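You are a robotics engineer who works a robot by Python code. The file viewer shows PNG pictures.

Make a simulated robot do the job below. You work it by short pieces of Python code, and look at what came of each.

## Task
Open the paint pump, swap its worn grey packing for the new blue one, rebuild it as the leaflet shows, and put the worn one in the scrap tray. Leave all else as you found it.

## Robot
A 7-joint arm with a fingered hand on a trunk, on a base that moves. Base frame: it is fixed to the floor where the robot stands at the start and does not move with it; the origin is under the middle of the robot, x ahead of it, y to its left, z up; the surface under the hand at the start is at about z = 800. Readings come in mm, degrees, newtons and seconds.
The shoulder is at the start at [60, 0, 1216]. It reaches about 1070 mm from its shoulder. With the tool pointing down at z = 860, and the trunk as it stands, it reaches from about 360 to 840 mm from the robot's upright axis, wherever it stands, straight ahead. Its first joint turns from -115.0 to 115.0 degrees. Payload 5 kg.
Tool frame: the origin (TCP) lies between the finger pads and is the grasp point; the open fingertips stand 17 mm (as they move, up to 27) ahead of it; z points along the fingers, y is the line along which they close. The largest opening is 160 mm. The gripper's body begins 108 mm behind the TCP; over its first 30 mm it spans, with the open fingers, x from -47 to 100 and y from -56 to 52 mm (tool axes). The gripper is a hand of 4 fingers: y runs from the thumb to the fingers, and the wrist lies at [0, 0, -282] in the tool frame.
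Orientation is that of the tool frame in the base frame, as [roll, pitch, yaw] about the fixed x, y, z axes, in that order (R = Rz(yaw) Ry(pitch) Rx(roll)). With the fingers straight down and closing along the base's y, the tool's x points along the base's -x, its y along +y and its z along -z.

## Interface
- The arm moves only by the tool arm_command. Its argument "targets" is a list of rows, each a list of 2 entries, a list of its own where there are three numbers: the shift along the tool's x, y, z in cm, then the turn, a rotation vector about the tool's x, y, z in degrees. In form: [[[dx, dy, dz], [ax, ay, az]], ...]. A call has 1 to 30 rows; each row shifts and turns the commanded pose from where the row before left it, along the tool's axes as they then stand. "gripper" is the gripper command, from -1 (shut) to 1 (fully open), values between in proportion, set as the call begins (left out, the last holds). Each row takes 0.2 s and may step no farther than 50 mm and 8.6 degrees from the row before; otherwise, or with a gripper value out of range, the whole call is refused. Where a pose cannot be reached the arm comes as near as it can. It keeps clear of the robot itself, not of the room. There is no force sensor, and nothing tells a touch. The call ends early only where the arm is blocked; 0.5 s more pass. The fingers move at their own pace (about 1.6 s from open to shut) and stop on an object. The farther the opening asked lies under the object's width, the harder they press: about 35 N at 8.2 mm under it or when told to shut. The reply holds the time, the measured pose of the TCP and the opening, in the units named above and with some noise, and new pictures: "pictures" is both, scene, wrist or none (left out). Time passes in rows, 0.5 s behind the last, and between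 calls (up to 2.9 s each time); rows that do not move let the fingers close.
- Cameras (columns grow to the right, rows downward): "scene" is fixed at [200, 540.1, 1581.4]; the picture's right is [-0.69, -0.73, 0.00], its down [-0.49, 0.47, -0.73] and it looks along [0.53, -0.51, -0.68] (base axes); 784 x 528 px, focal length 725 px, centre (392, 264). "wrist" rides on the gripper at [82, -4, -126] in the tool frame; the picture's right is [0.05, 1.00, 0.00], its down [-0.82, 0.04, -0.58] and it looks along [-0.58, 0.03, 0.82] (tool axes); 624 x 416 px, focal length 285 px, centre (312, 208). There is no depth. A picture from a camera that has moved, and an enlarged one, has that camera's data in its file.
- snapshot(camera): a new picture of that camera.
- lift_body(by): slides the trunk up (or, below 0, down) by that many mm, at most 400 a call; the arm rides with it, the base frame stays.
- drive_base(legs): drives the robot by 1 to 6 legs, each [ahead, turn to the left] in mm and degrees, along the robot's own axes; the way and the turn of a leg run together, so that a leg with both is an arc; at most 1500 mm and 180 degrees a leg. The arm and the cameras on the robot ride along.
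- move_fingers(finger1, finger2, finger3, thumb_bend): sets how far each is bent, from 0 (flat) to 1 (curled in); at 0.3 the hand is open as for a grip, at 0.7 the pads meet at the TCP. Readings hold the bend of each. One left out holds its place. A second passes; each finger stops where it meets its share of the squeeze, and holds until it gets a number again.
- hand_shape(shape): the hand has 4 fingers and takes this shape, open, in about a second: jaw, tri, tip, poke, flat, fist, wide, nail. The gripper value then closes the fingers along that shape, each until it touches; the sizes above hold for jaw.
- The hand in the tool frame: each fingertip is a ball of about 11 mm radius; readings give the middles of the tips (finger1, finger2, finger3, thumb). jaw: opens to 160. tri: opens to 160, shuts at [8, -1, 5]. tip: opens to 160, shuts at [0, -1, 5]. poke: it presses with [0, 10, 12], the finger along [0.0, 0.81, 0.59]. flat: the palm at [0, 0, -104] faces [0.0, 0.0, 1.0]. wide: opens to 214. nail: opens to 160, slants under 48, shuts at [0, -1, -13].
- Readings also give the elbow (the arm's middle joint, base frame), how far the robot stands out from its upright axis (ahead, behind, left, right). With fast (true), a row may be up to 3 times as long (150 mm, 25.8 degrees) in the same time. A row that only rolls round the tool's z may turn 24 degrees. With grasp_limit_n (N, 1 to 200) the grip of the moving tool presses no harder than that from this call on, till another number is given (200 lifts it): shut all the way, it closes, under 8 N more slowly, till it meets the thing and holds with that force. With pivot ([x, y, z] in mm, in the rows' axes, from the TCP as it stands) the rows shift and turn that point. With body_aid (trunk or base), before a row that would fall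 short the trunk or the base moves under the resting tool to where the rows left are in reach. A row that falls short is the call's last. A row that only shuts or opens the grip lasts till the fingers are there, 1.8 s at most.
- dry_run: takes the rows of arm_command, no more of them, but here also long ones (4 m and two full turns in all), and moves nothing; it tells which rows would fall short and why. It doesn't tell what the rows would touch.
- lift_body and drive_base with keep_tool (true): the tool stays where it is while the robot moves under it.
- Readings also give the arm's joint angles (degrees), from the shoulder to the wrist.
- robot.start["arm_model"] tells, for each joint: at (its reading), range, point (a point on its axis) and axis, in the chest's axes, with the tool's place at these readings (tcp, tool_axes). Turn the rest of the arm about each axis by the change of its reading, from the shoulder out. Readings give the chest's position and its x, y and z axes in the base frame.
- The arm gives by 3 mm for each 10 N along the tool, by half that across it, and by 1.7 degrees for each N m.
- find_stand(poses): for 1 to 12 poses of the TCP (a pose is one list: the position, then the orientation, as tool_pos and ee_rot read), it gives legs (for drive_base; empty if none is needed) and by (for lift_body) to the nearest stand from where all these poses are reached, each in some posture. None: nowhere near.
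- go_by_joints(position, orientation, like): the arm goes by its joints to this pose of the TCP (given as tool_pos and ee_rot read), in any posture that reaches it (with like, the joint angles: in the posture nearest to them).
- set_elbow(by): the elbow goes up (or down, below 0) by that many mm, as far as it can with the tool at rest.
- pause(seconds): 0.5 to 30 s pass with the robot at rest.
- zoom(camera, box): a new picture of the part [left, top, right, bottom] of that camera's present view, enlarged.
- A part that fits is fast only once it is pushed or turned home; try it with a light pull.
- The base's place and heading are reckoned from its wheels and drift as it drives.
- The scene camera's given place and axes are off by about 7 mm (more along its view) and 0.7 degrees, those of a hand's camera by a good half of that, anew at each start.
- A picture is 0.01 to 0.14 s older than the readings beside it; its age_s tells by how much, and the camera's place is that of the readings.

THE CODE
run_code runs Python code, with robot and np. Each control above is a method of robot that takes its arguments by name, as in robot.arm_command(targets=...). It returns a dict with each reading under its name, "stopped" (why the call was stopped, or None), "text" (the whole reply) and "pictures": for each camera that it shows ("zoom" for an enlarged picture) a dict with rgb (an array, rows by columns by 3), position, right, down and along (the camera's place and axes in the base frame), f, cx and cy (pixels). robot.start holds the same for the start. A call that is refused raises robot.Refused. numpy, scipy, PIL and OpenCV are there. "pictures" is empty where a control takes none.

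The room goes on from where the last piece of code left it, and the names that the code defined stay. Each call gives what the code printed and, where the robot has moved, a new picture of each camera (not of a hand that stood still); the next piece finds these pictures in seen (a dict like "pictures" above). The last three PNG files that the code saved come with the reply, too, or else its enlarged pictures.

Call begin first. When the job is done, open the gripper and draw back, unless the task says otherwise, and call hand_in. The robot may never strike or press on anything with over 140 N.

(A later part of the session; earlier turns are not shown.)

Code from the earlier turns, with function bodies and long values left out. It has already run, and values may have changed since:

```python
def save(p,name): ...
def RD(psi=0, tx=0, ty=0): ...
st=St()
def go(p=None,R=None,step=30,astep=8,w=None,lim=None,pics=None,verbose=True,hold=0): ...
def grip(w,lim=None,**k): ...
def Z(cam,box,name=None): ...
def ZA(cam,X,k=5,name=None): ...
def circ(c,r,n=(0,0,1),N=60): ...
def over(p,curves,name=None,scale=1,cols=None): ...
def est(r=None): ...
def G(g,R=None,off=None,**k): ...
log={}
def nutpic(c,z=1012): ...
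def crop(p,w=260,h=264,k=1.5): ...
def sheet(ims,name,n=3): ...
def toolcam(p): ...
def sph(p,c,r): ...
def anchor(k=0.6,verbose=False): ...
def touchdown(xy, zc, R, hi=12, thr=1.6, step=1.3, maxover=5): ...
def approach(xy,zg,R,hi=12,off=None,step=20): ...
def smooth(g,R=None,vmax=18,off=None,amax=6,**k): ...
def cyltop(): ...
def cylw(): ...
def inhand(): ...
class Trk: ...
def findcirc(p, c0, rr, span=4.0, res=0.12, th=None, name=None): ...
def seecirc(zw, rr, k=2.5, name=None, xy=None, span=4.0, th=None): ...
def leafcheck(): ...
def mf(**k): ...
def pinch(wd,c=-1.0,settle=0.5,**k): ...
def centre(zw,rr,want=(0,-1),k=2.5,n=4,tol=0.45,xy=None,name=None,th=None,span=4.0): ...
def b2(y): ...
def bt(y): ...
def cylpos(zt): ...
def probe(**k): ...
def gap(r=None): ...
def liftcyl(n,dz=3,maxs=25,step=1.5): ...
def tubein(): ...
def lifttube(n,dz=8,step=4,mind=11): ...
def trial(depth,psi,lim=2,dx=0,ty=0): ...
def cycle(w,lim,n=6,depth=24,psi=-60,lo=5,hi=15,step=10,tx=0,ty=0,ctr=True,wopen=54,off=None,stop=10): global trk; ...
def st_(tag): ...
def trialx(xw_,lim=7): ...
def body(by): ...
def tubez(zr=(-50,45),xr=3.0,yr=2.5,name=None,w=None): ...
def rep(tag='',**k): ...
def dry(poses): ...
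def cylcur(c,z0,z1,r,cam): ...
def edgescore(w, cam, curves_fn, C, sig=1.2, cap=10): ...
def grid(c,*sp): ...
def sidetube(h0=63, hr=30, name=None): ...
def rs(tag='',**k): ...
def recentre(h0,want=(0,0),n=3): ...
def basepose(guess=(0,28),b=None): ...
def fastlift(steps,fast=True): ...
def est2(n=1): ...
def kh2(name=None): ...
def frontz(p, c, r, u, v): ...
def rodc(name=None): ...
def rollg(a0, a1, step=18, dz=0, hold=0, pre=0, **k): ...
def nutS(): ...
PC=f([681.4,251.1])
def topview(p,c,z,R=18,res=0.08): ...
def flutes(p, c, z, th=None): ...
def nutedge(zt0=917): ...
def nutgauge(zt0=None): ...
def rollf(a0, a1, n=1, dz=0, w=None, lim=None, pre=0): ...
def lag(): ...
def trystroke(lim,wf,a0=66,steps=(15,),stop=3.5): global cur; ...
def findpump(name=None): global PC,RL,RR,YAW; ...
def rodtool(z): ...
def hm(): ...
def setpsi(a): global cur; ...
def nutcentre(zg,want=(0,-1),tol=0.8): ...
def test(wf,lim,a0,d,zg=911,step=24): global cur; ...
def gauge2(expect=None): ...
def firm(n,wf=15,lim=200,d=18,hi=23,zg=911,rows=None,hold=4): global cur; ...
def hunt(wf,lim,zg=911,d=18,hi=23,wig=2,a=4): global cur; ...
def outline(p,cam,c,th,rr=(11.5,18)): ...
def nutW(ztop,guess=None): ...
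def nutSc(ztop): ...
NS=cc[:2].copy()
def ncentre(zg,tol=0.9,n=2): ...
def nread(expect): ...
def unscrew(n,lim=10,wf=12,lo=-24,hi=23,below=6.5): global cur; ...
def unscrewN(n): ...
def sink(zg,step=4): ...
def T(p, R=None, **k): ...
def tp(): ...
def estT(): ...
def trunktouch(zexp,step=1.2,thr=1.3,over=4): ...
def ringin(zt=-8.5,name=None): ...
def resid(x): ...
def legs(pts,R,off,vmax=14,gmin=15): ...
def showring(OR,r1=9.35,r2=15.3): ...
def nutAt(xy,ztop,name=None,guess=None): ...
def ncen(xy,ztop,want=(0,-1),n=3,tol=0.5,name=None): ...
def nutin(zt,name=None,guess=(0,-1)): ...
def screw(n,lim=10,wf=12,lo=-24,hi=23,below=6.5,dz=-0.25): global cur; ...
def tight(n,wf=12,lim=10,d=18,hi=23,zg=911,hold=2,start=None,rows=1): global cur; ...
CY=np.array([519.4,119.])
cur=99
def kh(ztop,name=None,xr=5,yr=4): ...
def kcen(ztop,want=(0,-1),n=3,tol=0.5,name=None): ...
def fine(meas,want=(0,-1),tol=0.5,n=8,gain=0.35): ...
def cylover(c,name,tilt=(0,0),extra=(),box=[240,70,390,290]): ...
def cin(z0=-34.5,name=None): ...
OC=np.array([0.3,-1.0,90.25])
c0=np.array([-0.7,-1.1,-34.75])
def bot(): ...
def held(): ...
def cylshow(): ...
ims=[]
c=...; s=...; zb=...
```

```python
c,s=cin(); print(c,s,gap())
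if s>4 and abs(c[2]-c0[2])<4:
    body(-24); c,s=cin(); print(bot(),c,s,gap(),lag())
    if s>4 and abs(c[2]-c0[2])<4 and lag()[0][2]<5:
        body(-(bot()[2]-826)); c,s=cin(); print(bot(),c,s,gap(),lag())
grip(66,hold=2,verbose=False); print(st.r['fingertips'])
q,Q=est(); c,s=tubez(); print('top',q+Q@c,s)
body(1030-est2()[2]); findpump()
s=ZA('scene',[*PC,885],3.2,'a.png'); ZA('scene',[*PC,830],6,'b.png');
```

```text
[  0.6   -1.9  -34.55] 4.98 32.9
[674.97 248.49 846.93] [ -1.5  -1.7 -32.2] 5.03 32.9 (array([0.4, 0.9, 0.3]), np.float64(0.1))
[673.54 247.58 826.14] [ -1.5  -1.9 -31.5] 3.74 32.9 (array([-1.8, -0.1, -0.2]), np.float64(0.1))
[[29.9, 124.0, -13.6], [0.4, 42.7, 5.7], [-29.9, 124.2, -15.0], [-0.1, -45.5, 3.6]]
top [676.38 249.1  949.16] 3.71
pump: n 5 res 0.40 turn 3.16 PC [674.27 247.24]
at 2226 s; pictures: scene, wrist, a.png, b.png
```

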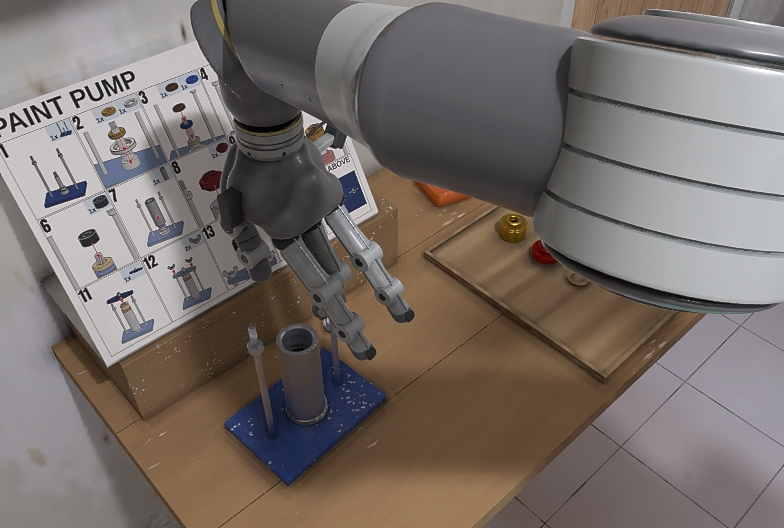

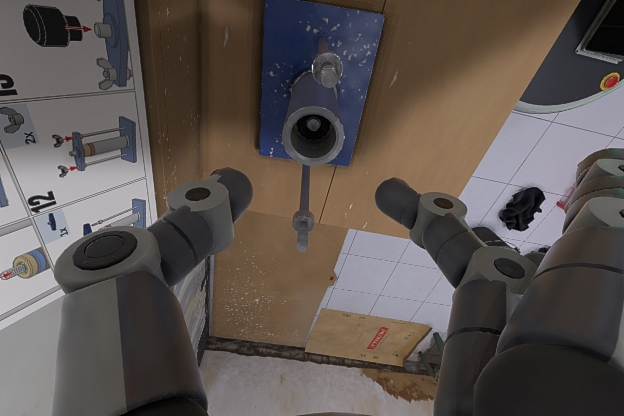

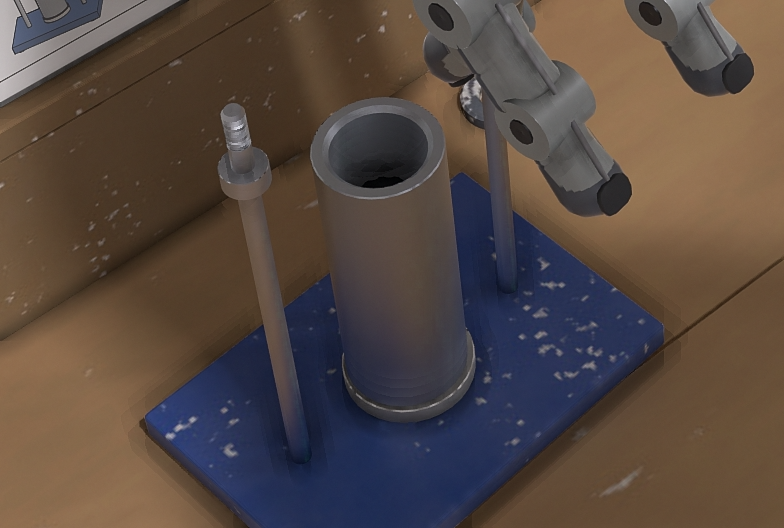

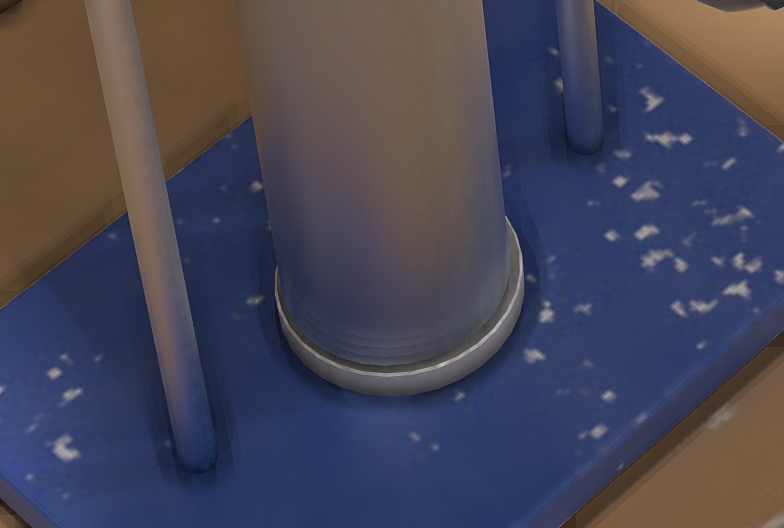

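```python
s=ZA('scene',[*PC,950],6); cs,pk=findcirc(s,[*NS,950.8],(17,24.5),span=3); print(cs,pk)
o=log['cyl_s']; co,pk=findcirc(o,[681.4,251.1,950.8],(17,24.5),span=3); print(co,pk, cs[:2]-PC, co[:2]-[681.4,251.1])
q,Q=est(); w=ZA('wrist',[*PC,950.8],4); cw,pk=findcirc(w,[*PC,950.8],(17,24.5),span=3); print(cw,pk)
save(o,'a.png'); save(log['ball_s'],'b.png'); save(log['cap_s'],'c.png')
for k in ('seat','cap','yoke','knob','nutR','nutL'): print(k, log[k] if not isinstance(log[k],dict) else 'pic')
```

```text
[672.89 247.33 950.8 ] [(17.6, 3.33)]
[679.72 251.58 950.8 ] [(17.6, 3.37)] [-1.38  0.08] [-1.68  0.48]
[675.47 246.64 950.8 ] [(17.36, 3.45), (23.36, 1.87), (23.84, 1.93)]
seat pic
cap pic
yoke pic
knob pic
nutR pic
nutL pic
at 2226 s; pictures: a.png, b.png, c.png
```

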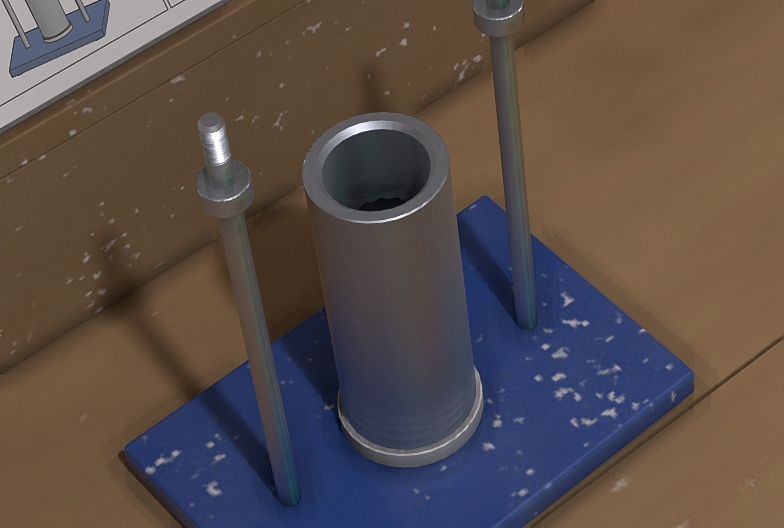

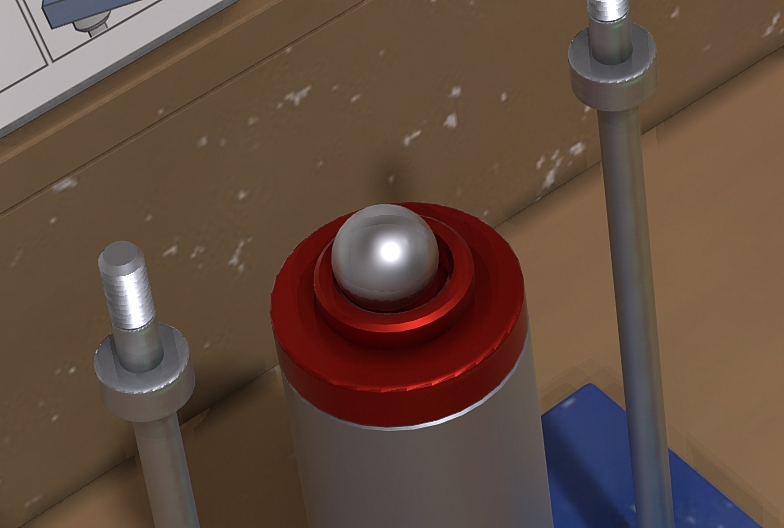

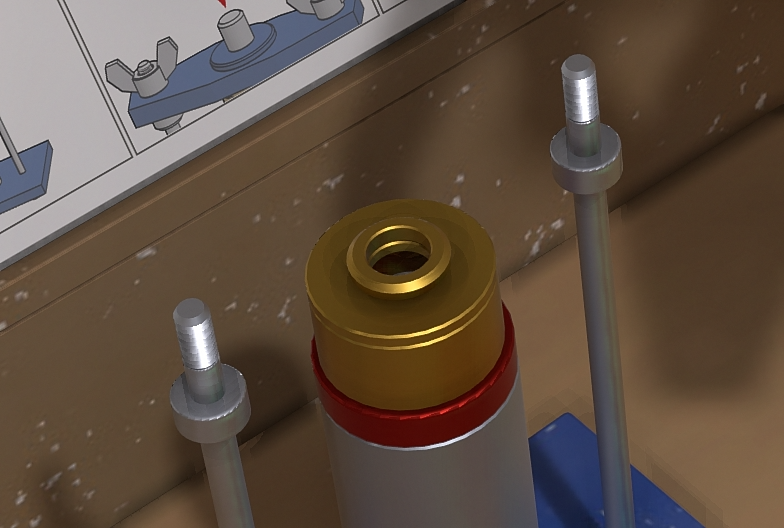

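```python
G([630,0,1020],RD(cur),verbose=False)
cur=cur-360; setpsi(0)
SE=np.array([645.6,-204.6]); grip(64,verbose=False)
G([*SE,1000],RD(0),verbose=False,hold=1); print(st.r['joint angles'])
body(-(est2()[2]-870)); anchor(0.6); print(est2())
w=ZA('wrist',[*SE,830],3,'b.png'); s=ZA('scene',[*SE,825],6,'a.png'); save(log['seat'],'c.png')
```

```text
[15.4, 50.3, -5.9, 87.4, -5.8, 49.5, -127.0]
[ 643.53 -206.67  869.86]
Traceback (most recent call last):
  File "code217", line 6, in <module>
    w=ZA('wrist',[*SE,830],3,'b.png'); s=ZA('scene',[*SE,825],6,'a.png'); save(log['seat'],'c.png')
                                                                          ~~~~^^^^^^^^^^^^^^^^^^^^^
  File "code1", line 5, in save
    Image.fromarray(np.asarray(p['rgb']).astype(np.uint8)).save(name)
                               ~^^^^^^^
KeyError: 'rgb'
at 2235 s; pictures: scene, wrist, b.png, a.png
```

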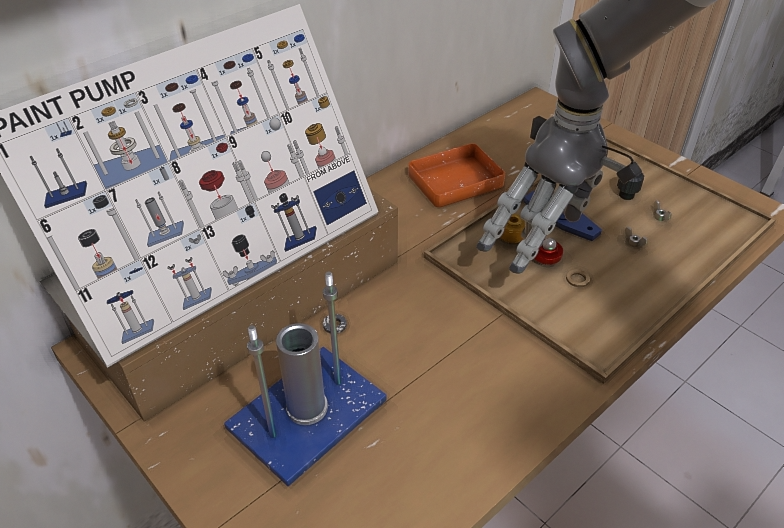

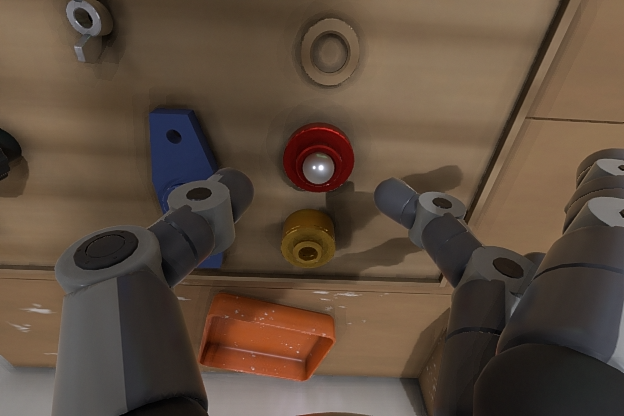

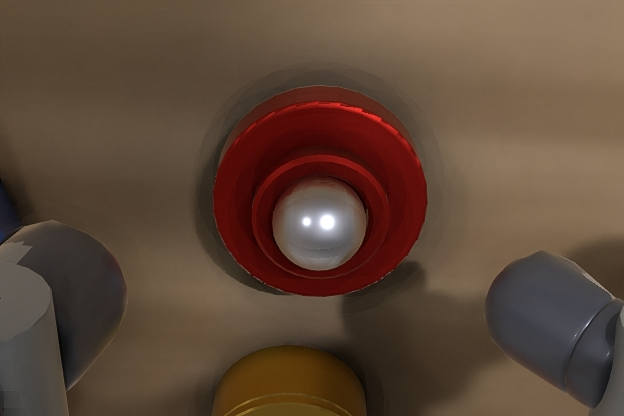

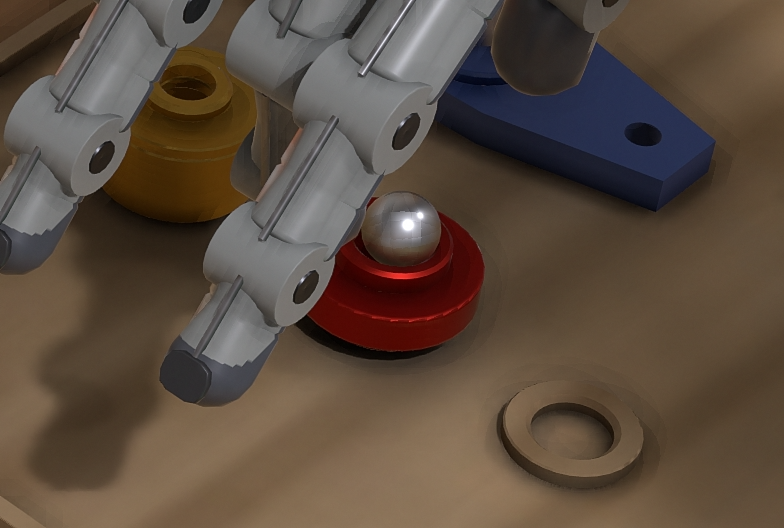

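```python
for k in ('seat','cap','yoke','knob','nutR','nutL'): print(k, {a:(np.round(b,1) if not isinstance(b,dict) else 'pic') for a,b in log[k].items()})
for z in (826,828,830,832):
    a,pa=findcirc(w,[*SE,z],(22,25),span=5); b,pb=findcirc(s,[*SE,z],(22,25),span=5); print(z,a,pa,b,pb)
o=log['ball_s']
for z in (960,962,964):
    b,pb=findcirc(o,[681.4,251.1,z],(22,25),span=5); print(z,b,pb)
```

```text
seat {'g': array([681.4, 251.6, 959.6]), 'psi': np.int64(-60), 'w0': 'pic', 's0': 'pic', 's1': 'pic', 'w1': 'pic', 's2': 'pic', 's3': 'pic', 'w3': 'pic', 'mat': array([ 645.6, -204.6,  825.4]), 'wm': 'pic'}
cap {'g': array([681.4, 250. , 976.1]), 'psi': np.int64(-60), 'w0': 'pic', 's0': 'pic', 's1': 'pic', 'w1': 'pic', 's2': 'pic', 'mat': array([ 720.9, -211. ,  823.7]), 'wm': 'pic'}
yoke {'mat': array([ 691.2, -299.9,  820.6]), 'w': 'pic'}
knob {'g': array([ 681.3,  250.3, 1034. ]), 'psi': np.int64(-45), 'w': np.float64(36.0), 's0': 'pic', 's1': 'pic', 'w1': 'pic', 's2': 'pic', 'mat': array([ 650, -430,  841]), 'wm': 'pic'}
nutR {'mat': array([ 578.2, -418.1,  821. ]), 'w': 'pic'}
nutL {'mat': array([ 576.4, -329.3,  820.7]), 'w': 'pic'}
826 [ 646.   -204.14  826.  ] [(23.68, 2.99)] [ 646.96 -206.24  826.  ] [(23.08, 1.64)]
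828 [ 645.04 -204.2   828.  ] [(23.44, 3.0)] [ 645.76 -204.32  828.  ] [(23.08, 1.62)]
830 [ 644.02 -204.32  830.  ] [(23.2, 3.01)] [ 644.62 -202.28  830.  ] [(22.96, 1.65)]
832 [ 643.06 -204.44  832.  ] [(22.84, 2.96)] [ 643.42 -200.3   832.  ] [(22.96, 1.64)]
960 [682.28 250.18 960.  ] [(23.8, 2.98)]
962 [680.72 251.08 962.  ] [(23.8, 2.99)]
964 [679.16 252.04 964.  ] [(23.68, 3.0)]
at 2235 s; pictures: none, as the robot has not moved
```

```python
ZSE=828.2
mSE=lambda name=None: seecirc(ZSE,(22.5,24.5),2.5,xy=SE,name=name)[0]
fine(mSE,gain=0.6,n=4); body(-(est2()[2]-824.2)); anchor(0.4); c=fine(mSE,want=(0.1,-1.2),gain=0.45); print(est2(),st.r['fingertips'])
z=est2()[2]
if abs(z-824.2)>0.6: body(824.2-z); c=fine(mSE,want=(0.1,-1.2),gain=0.45); print(est2())
mSE('b.png'); ZA('scene',[*SE,825],6,'a.png');
```

```text
[-1.5  1.9 46.9] [-1.9  0.1 48.3] [-0.1 -0.9 47.3] 
[-0.7 -1.6  1.7] [-0.8 -1.6  1.6] [ 0.2 -2.3  1.2] [ 0.3 -0.3  1. ] [-0.5 -1.   0.4] [ 0.8 -1.  -0.1] [ 0.5 -1.  -0.2] 
[ 646.22 -204.23  822.8 ] [[29.5, 124.8, -14.6], [0.1, 42.0, 5.8], [-30.2, 126.3, -15.1], [0.0, -44.8, 4.5]]
[ 0.5 -0.7  1.1] [-1.8 -0.7  3.2] [-0.4 -1.4  2.1] [ 0.8 -0.8  2.2] [ 0.4 -0.7  2.1] [-0.5 -1.3  2. ] [-0.2 -1.4  2. ] 
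[ 646.05 -203.73  825.04]
at 2243 s; pictures: scene, wrist, b.png, a.png
```

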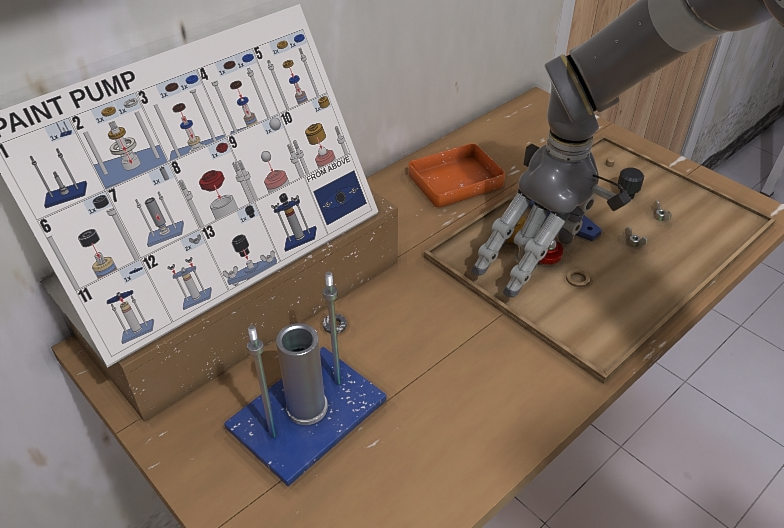

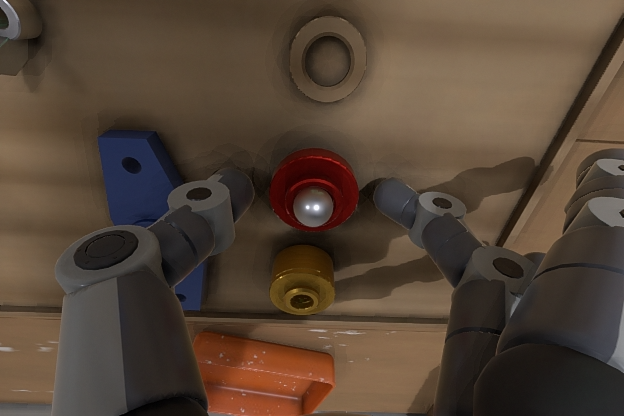

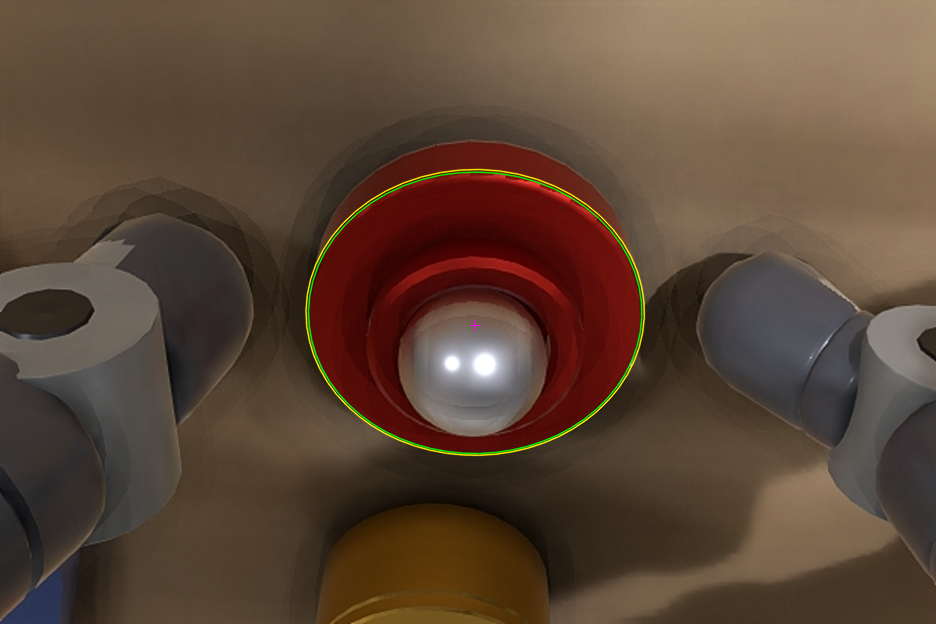

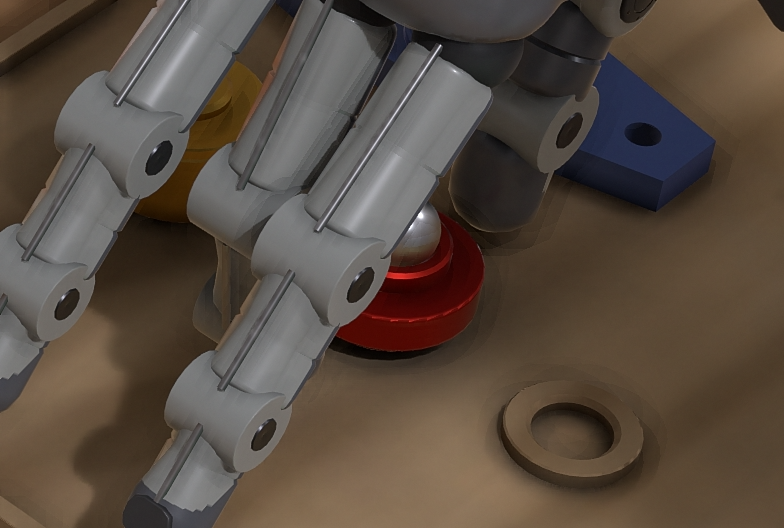

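```python
def sein(zt=2.0,name=None,rr=(22.5,24.5)):
    w=Z('wrist',[244,140,384,250]); c,pk=findcirc(toolcam(w),[0,-1,zt],rr,span=4,name=name); return c.round(2),pk
grip(30,lim=8,hold=3,verbose=False); print(gap(),st.r['fingertips'],sein())
body(5); print(gap(),sein()); body(10); print(gap(),st.r['fingertips'],sein(name='b.png')); ZA('scene',[*SE,835],6,'a.png');
```

```text
42.5 [[29.1, 96.6, 3.8], [0.0, 31.5, 5.2], [-29.2, 97.7, 3.1], [-0.2, -34.0, 4.4]] (array([-0.52, -0.86,  2.  ]), [(22.98, 1.44), (23.58, 2.49), (23.82, 2.51)])
42.5 (array([-0.52, -0.98,  2.  ]), [(22.86, 1.54), (23.58, 2.58), (23.94, 2.48)])
42.5 [[29.7, 95.2, 4.1], [0.0, 31.5, 5.2], [-30.0, 95.2, 5.6], [-0.2, -34.0, 4.4]] (array([-0.52, -0.92,  2.  ]), [(22.86, 1.49), (23.7, 2.5)])
at 2247 s; pictures: scene, wrist, b.png, a.png
```

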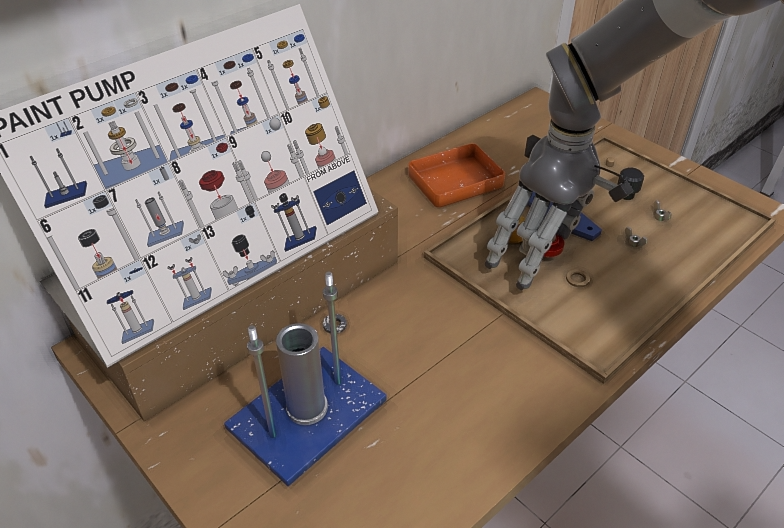

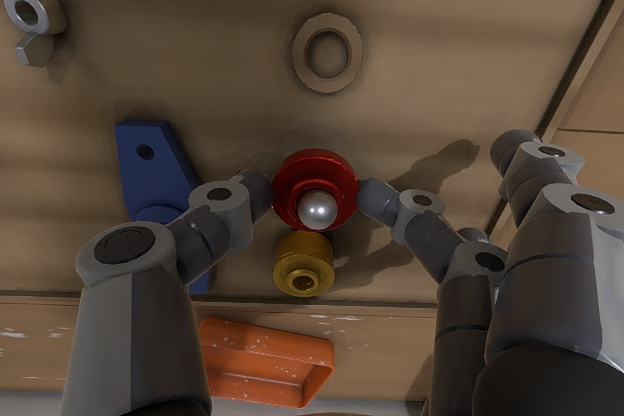

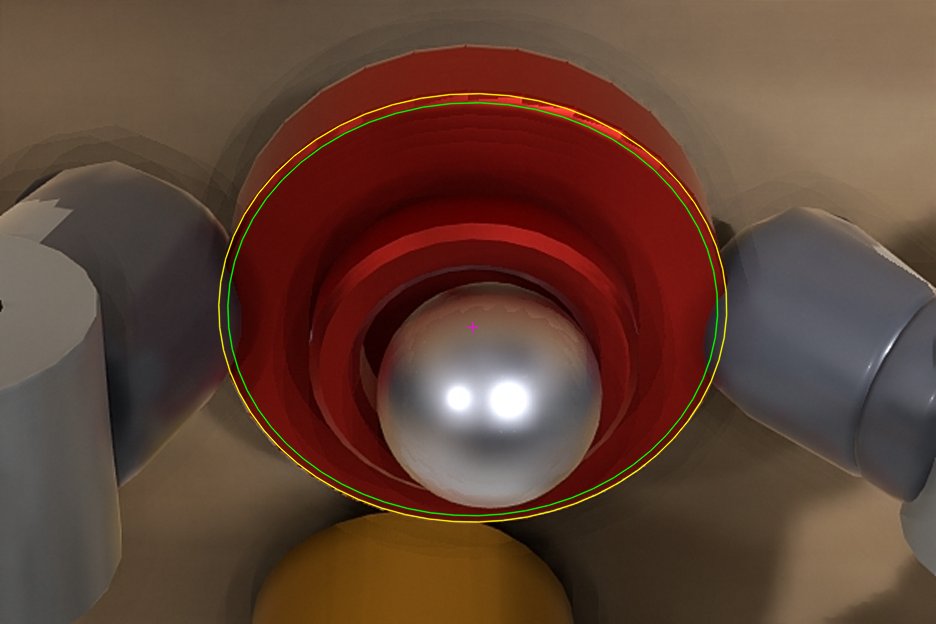

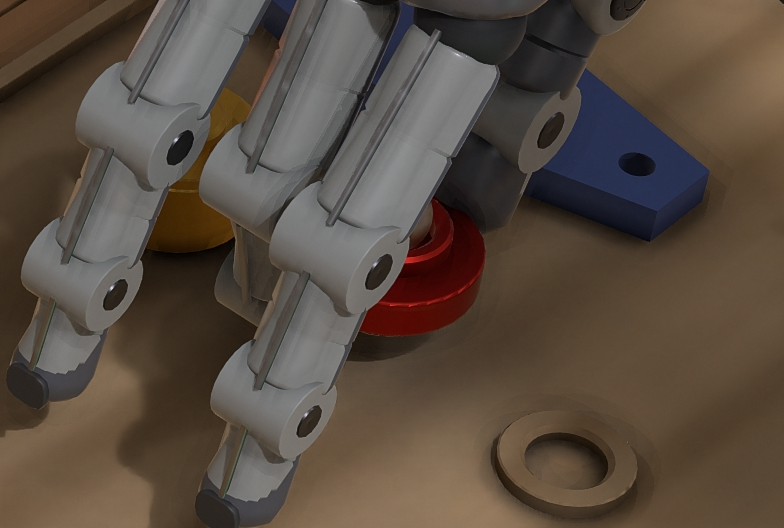

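```python
OS=np.array([-0.5,-0.92,2.0])   # flange top centre in the tool frame
cur=-65
body(20); smooth([630,50,865],RD(cur),off=OS,vmax=16,amax=4,verbose=False); print(gap(),sein(),st.r['trunk travel left (down, up)'] if 'trunk travel left (down, up)' in st.r else '')
if gap()>38:
    body(1044-865); print(gap(),sein())
    if gap()>38:
        smooth([PC[0],PC[1],1044],RD(cur),off=OS,vmax=14,verbose=False); anchor(0.6); G([PC[0],PC[1],1044],RD(cur),off=OS,verbose=False); print(gap(),sein())
        q,Q=est(); body(-((q+Q@OS)[2]-985))
def seatshow():
    q,Q=est(); rw=q+Q@OS; print('flange top',rw,gap(),lag(),sein()[0])
    w=Z('wrist',[244,110,384,250]); wt=toolcam(w)
    over(wt,[circ(OS,23.6),circ([OS[0],OS[1],q[2]-950.8],23.6),circ([OS[0],OS[1],q[2]-950.8],19.5)],'b.png',1.6)
    s=ZA('scene',[*PC,960],6); CS=np.array([672.9,247.3]); over(s,[circ([*CS,rw[2]],23.7),circ([*CS,rw[2]-11.7],23.7),circ([*CS,950.8],23.7)],'a.png',1.3); return rw
seatshow();
```

```text
42.5 (array([-0.46, -0.86,  2.  ]), [(22.62, 1.38), (23.7, 2.54)]) [-801.0, 189.0]
42.5 (array([-0.46, -0.86,  2.  ]), [(22.62, 1.46), (23.7, 2.67)])
43.8 (array([-0.34, -1.46,  2.  ]), [(22.62, 1.46), (23.58, 2.79)])
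flange top [673.43 246.28 984.8 ] 43.8 (array([ 0. , -1.4, -0.8]), np.float64(-0.2)) [-0.34 -1.46  2.  ]
at 2263 s; pictures: scene, wrist, b.png, a.png
```

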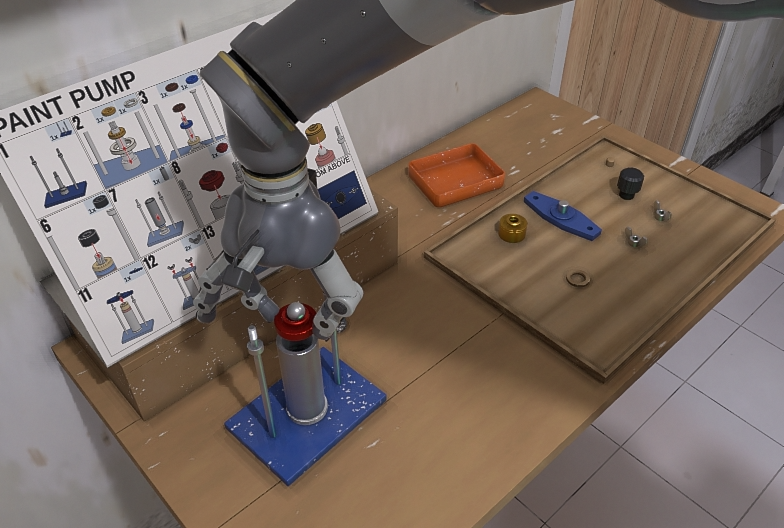

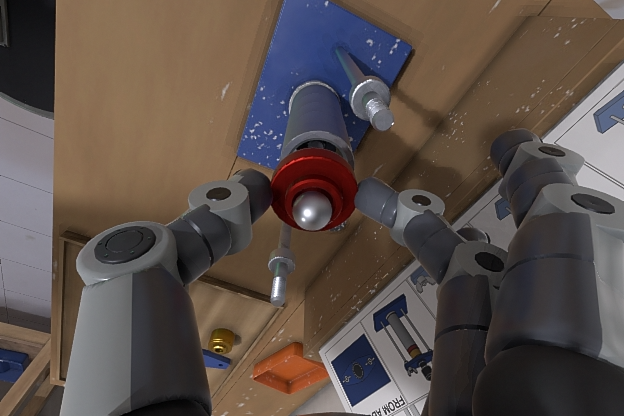

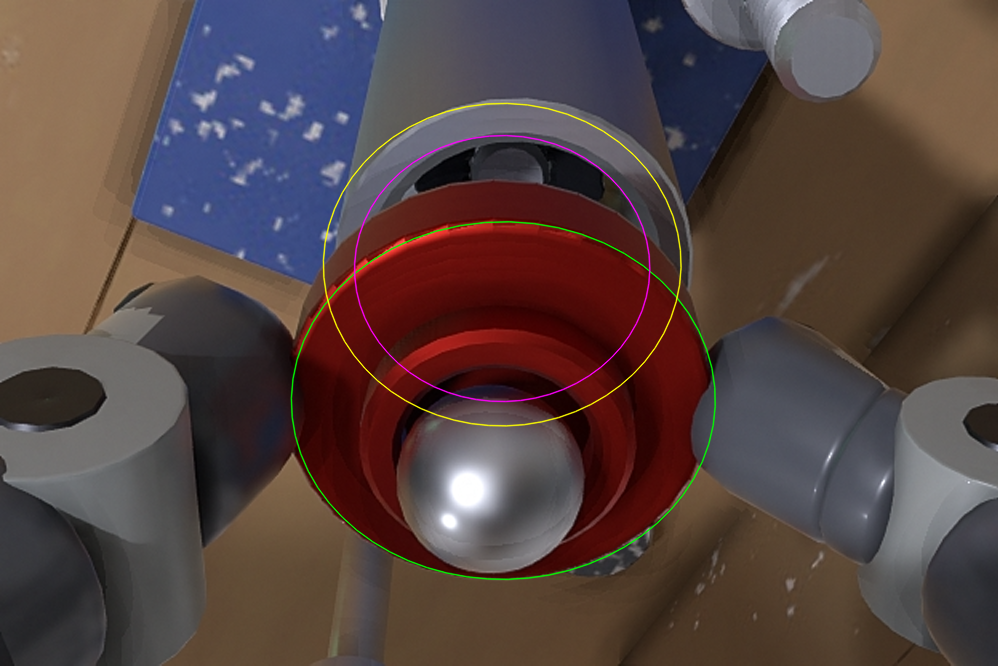

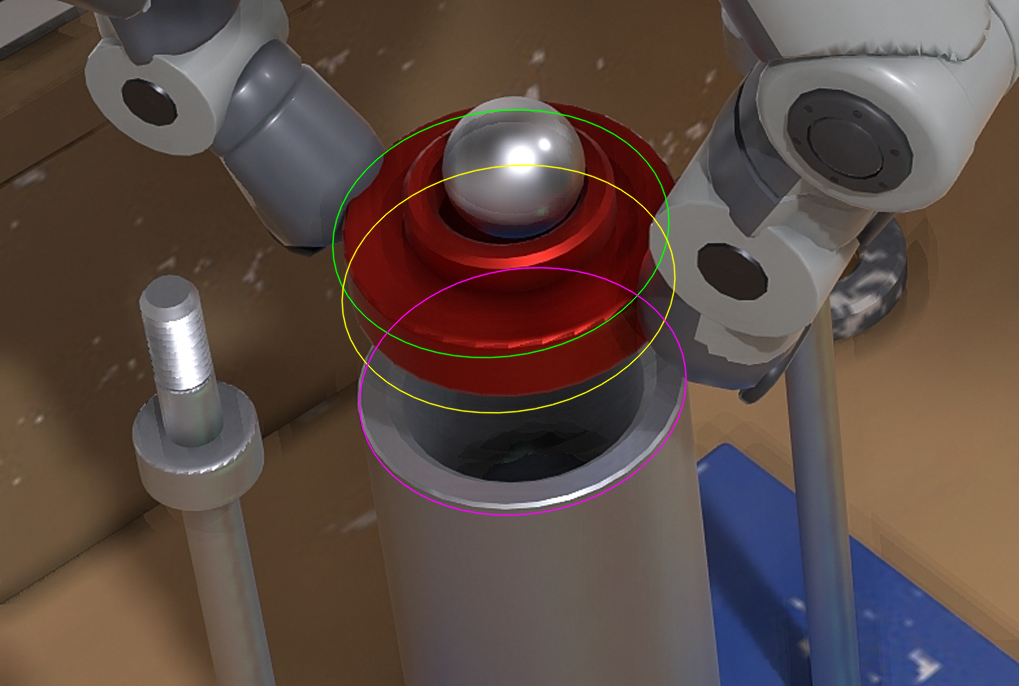

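```python
OS=np.array([-0.35,-1.46,2.0])
go(st.p+np.array([0.9,1.2,0]),hold=1,verbose=False); q,Q=est(); body(-((q+Q@OS)[2]-973.5)); rw=seatshow()
```

```text
flange top [673.18 247.39 972.97] 43.8 (array([ 0.1, -0.5, -0.1]), np.float64(-0.2)) [-0.34 -1.4   2.  ]
at 2264 s; pictures: scene, wrist, b.png, a.png
```

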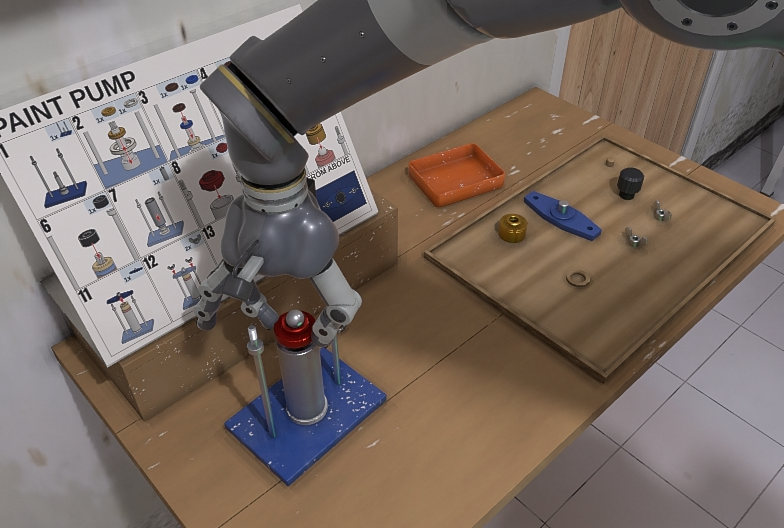

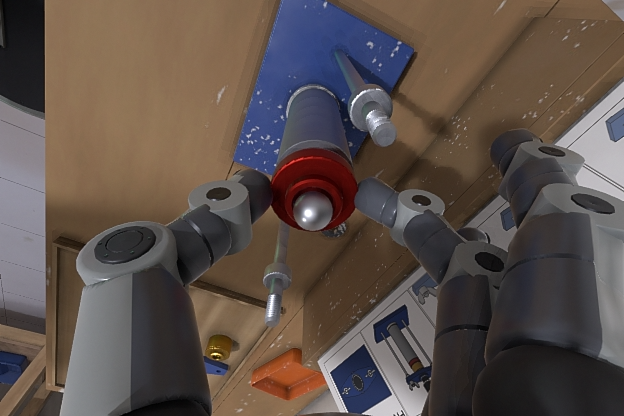

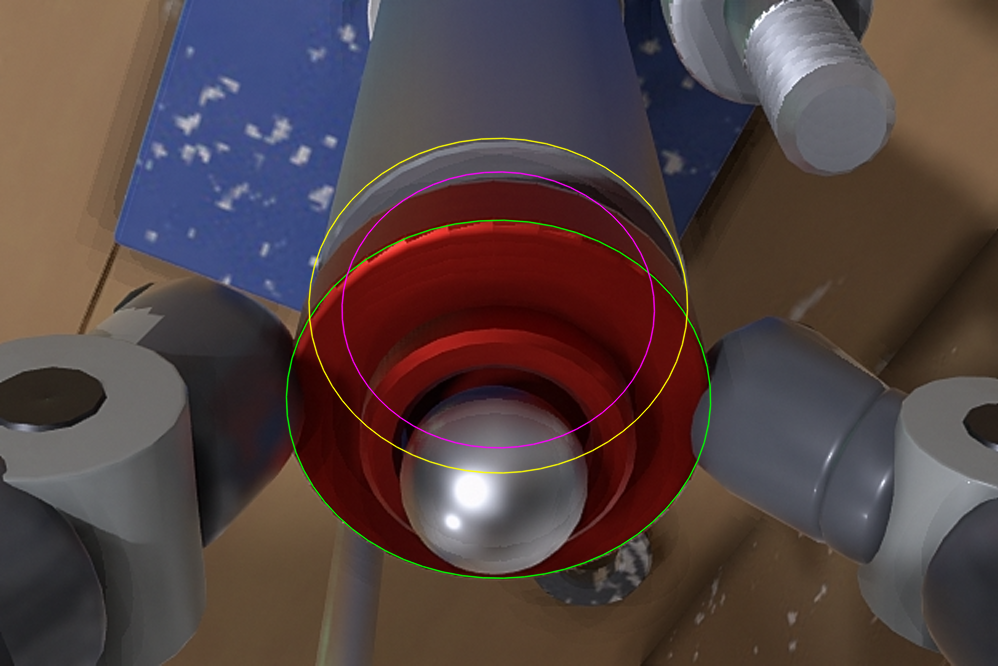

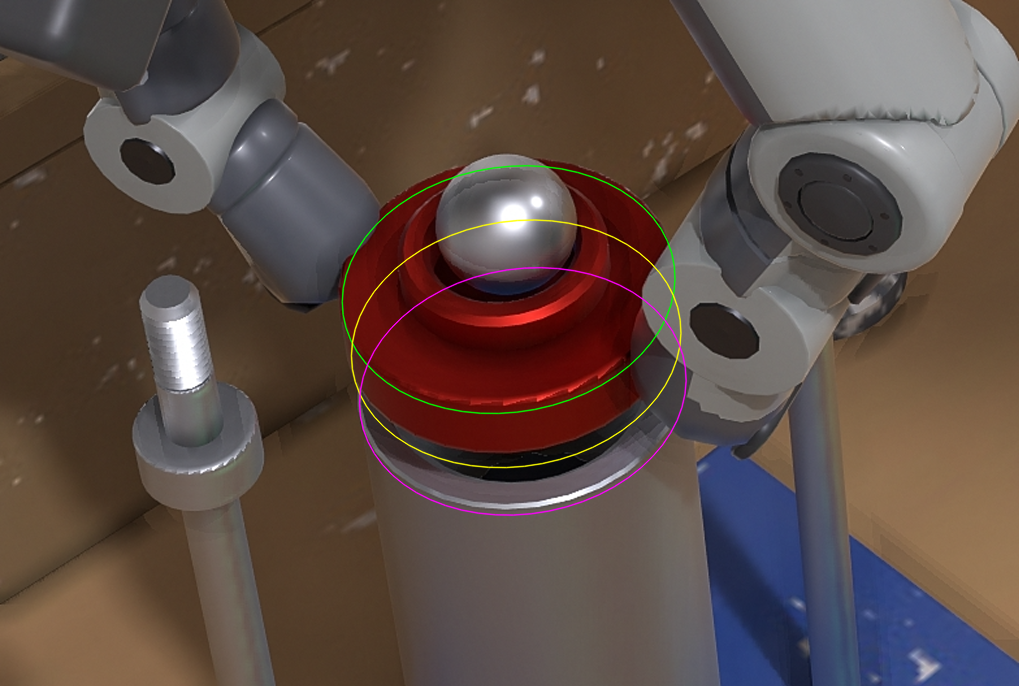

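```python
for zt in (968,964.5,962.3):
    q,Q=est(); body(-((q+Q@OS)[2]-zt)); q,Q=est(); c=sein()[0]; print(q+Q@OS,lag(),gap(),c)
    if np.abs(c[:2]-OS[:2]).max()>2 or lag()[0][2]>3.5: print('odd'); break
else:
    grip(62,hold=2,verbose=False); body(75)
    s=ZA('scene',[*PC,960],6,'a.png'); b,pb=findcirc(s,[*PC,962],(22,25),span=4); print(b,pb,b[:2]-PC, np.array([680.72,251.08])-[681.4,251.1])
    ZA('wrist',[*PC,960],4,'b.png')
```

```text
[673.05 249.46 968.08] (array([-1.8,  1.7, -0.8]), np.float64(-0.2)) 43.8 [-0.34 -1.46  2.  ]
[673.02 248.11 965.56] (array([-0.5,  0.7,  0.2]), np.float64(-0.2)) 43.8 [-0.4  -1.46  2.  ]
[674.04 247.7  961.13] (array([-0.1, -0.1, -0.6]), np.float64(-0.2)) 43.8 [-0.4  -1.46  2.  ]
[673.15 248.1  962.  ] [(23.68, 2.82)] [-1.12  0.86] [-0.68 -0.02]
at 2270 s; pictures: scene, wrist, a.png, b.png
```

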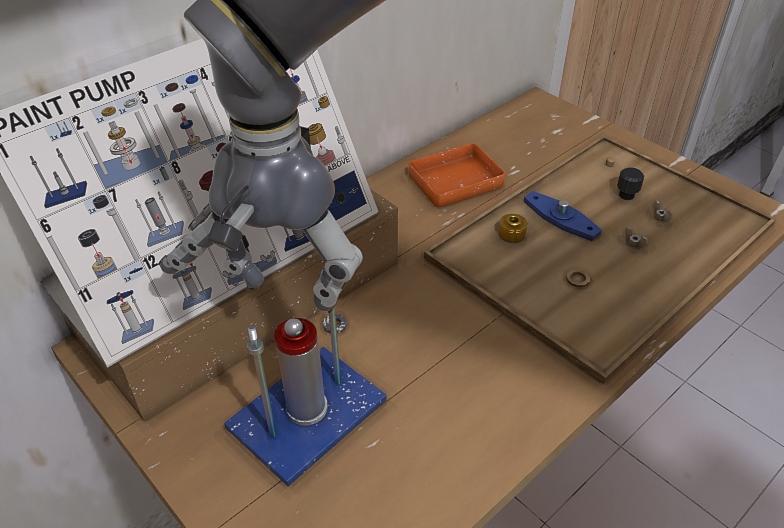

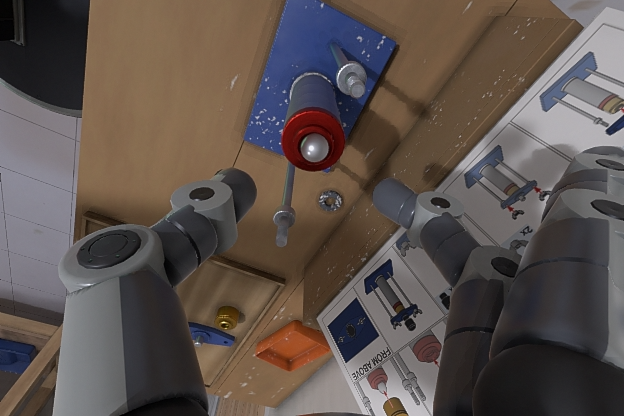

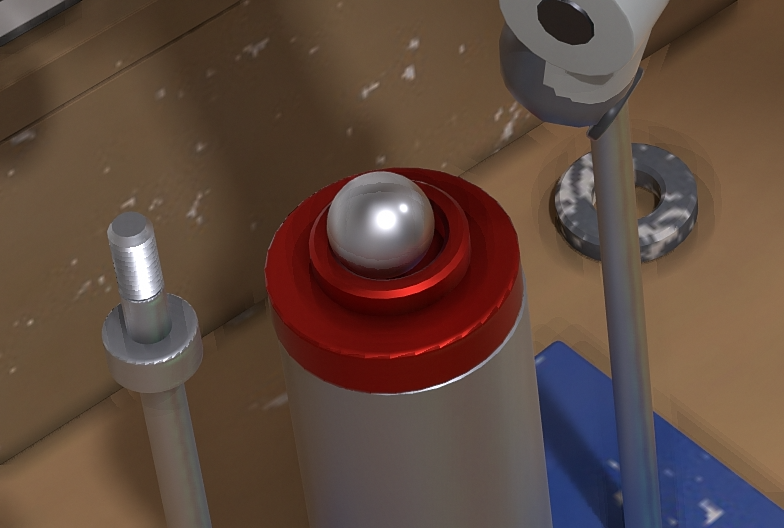

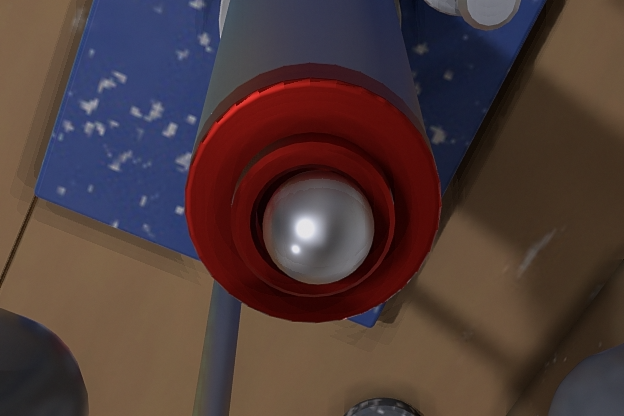

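```python
CP=np.array([720.5,-210.5]); grip(58,verbose=False)
G([660,60,1035],RD(-40),verbose=False); cur=0
G([*CP,1000],RD(0),verbose=False,hold=1)
body(-(est2()[2]-875)); anchor(0.6); print(est2())
w=ZA('wrist',[*CP,830],3,'b.png'); s=ZA('scene',[*CP,825],6,'a.png')
for z in (829,831,833,835):
    a,pa=findcirc(w,[*CP,z],(19.5,23),span=5); print(z,a,pa)
for z in (834,836,838,840):
    a,pa=findcirc(w,[*CP,z],(6,12.5),span=5); print(z,a,pa)
o=log['cap_s']
for z in (984,986,988):
    b,pb=findcirc(o,[681.4,251.1,z],(19.5,23),span=5); print(z,b,pb)
for z in (988,990,992):
    b,pb=findcirc(o,[681.4,251.1,z],(6,12.5),span=5); print(z,b,pb)
```

```text
[ 719.11 -209.86  874.57]
829 [ 720.24 -210.04  829.  ] [(21.9, 1.95), (22.38, 3.04)]
831 [ 719.28 -210.1   831.  ] [(21.54, 1.92), (22.14, 3.04)]
833 [ 718.32 -210.16  833.  ] [(21.3, 1.91), (21.9, 3.03)]
835 [ 717.42 -210.22  835.  ] [(21.06, 2.03), (21.54, 3.02)]
834 [ 720.6  -210.04  834.  ] [(7.56, 3.23), (8.04, 2.52), (10.68, 2.24)]
836 [ 719.58 -210.1   836.  ] [(7.44, 3.22), (7.92, 2.41), (10.56, 2.2)]
838 [ 718.62 -210.16  838.  ] [(7.44, 3.23), (7.8, 2.51), (10.44, 2.24), (12.36, 1.7)]
840 [ 717.66 -210.22  840.  ] [(7.32, 3.24), (7.68, 2.55), (10.32, 2.27), (12.24, 1.7)]
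984 [683.96 249.52 984.  ] [(21.18, 1.66), (22.02, 2.5)]
986 [682.46 250.42 986.  ] [(21.3, 2.08), (21.9, 2.48)]
988 [680.66 251.5  988.  ] [(21.06, 1.52), (21.78, 2.5)]
988 [685.1 248.8 988. ] [(7.56, 3.14), (8.04, 1.99), (10.44, 1.91)]
990 [683.48 249.76 990.  ] [(7.44, 3.14), (7.92, 2.0), (10.32, 1.98)]
992 [681.8  250.78 992.  ] [(7.44, 3.16), (8.04, 1.9), (10.32, 1.88)]
at 2277 s; pictures: scene, wrist, b.png, a.png
```

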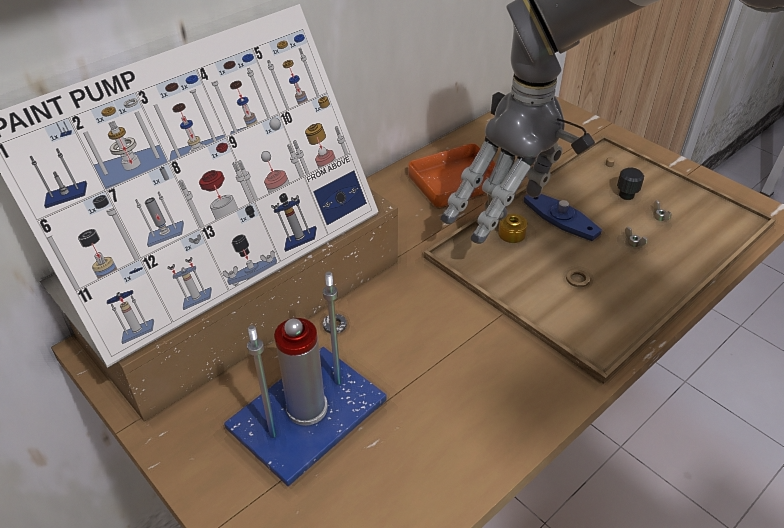

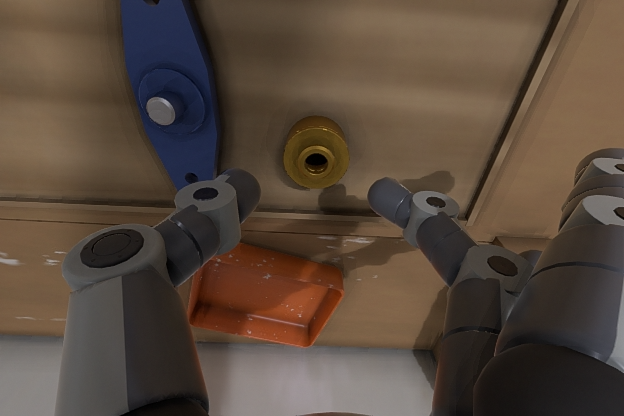

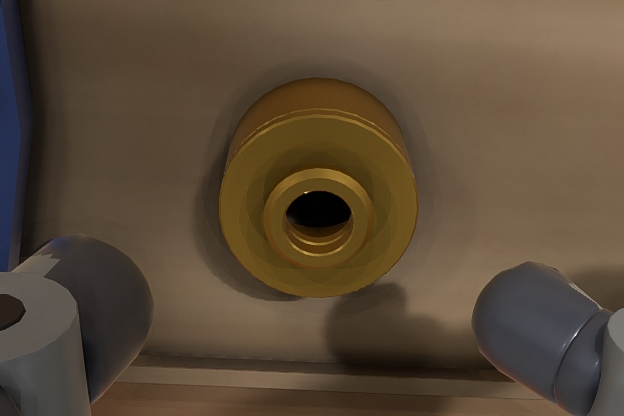

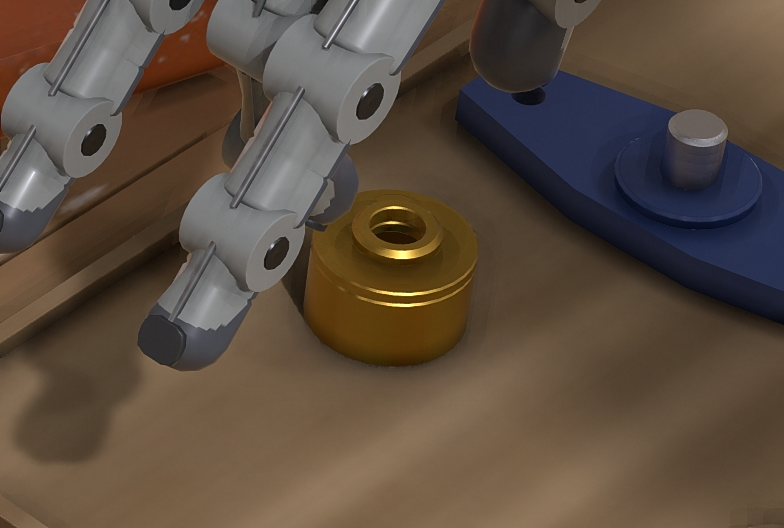

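```python
ZCP=833.5
mCP=lambda name=None: seecirc(ZCP,(21,22.8),2.5,xy=CP,name=name)[0]
fine(mCP,gain=0.6,n=4); body(-(est2()[2]-824)); anchor(0.4); c=fine(mCP,want=(0.1,-1.2),gain=0.45); print(est2(),st.r['fingertips'])
z=est2()[2]
if abs(z-824)>1.2: body(824-z); c=fine(mCP,want=(0.1,-1.2),gain=0.45); print(est2())
zc=c[2]
grip(28,lim=12,hold=3,verbose=False); print(gap(),st.r['fingertips'],sein(zc,rr=(21,22.8)))
body(5); print(gap(),sein(zc,rr=(21,22.8))); body(10); cc=sein(zc,'b.png',rr=(21,22.8)); print(gap(),cc); ZA('scene',[*CP,840],6,'a.png');
```

```text
[ 0.   0.2 46.3] [-0.8 -0.3 46.8] [-0.8 -0.5 46.9] [-0.4 -1.2 47.7] 
[-0.5 -1.4 -4.7] [-0.2 -0.8 -4.6] 
[ 720.37 -208.81  823.66] [[30.0, 124.4, -14.0], [0.6, 39.9, 5.7], [-29.7, 122.6, -13.4], [-0.4, -41.4, 4.4]]
37.8 [[29.7, 104.1, 0.9], [0.8, 29.3, 6.0], [-30.1, 105.1, 1.1], [0.7, -31.5, 3.5]] (array([-0.34, -0.92, -4.64]), [(21.72, 2.0), (22.2, 3.07)])
37.8 (array([-0.28, -0.74, -4.64]), [(21.72, 2.24), (22.2, 3.06)])
37.8 (array([-0.58, -0.68, -4.64]), [(21.84, 3.04)])
at 2283 s; pictures: scene, wrist, b.png, a.png
```

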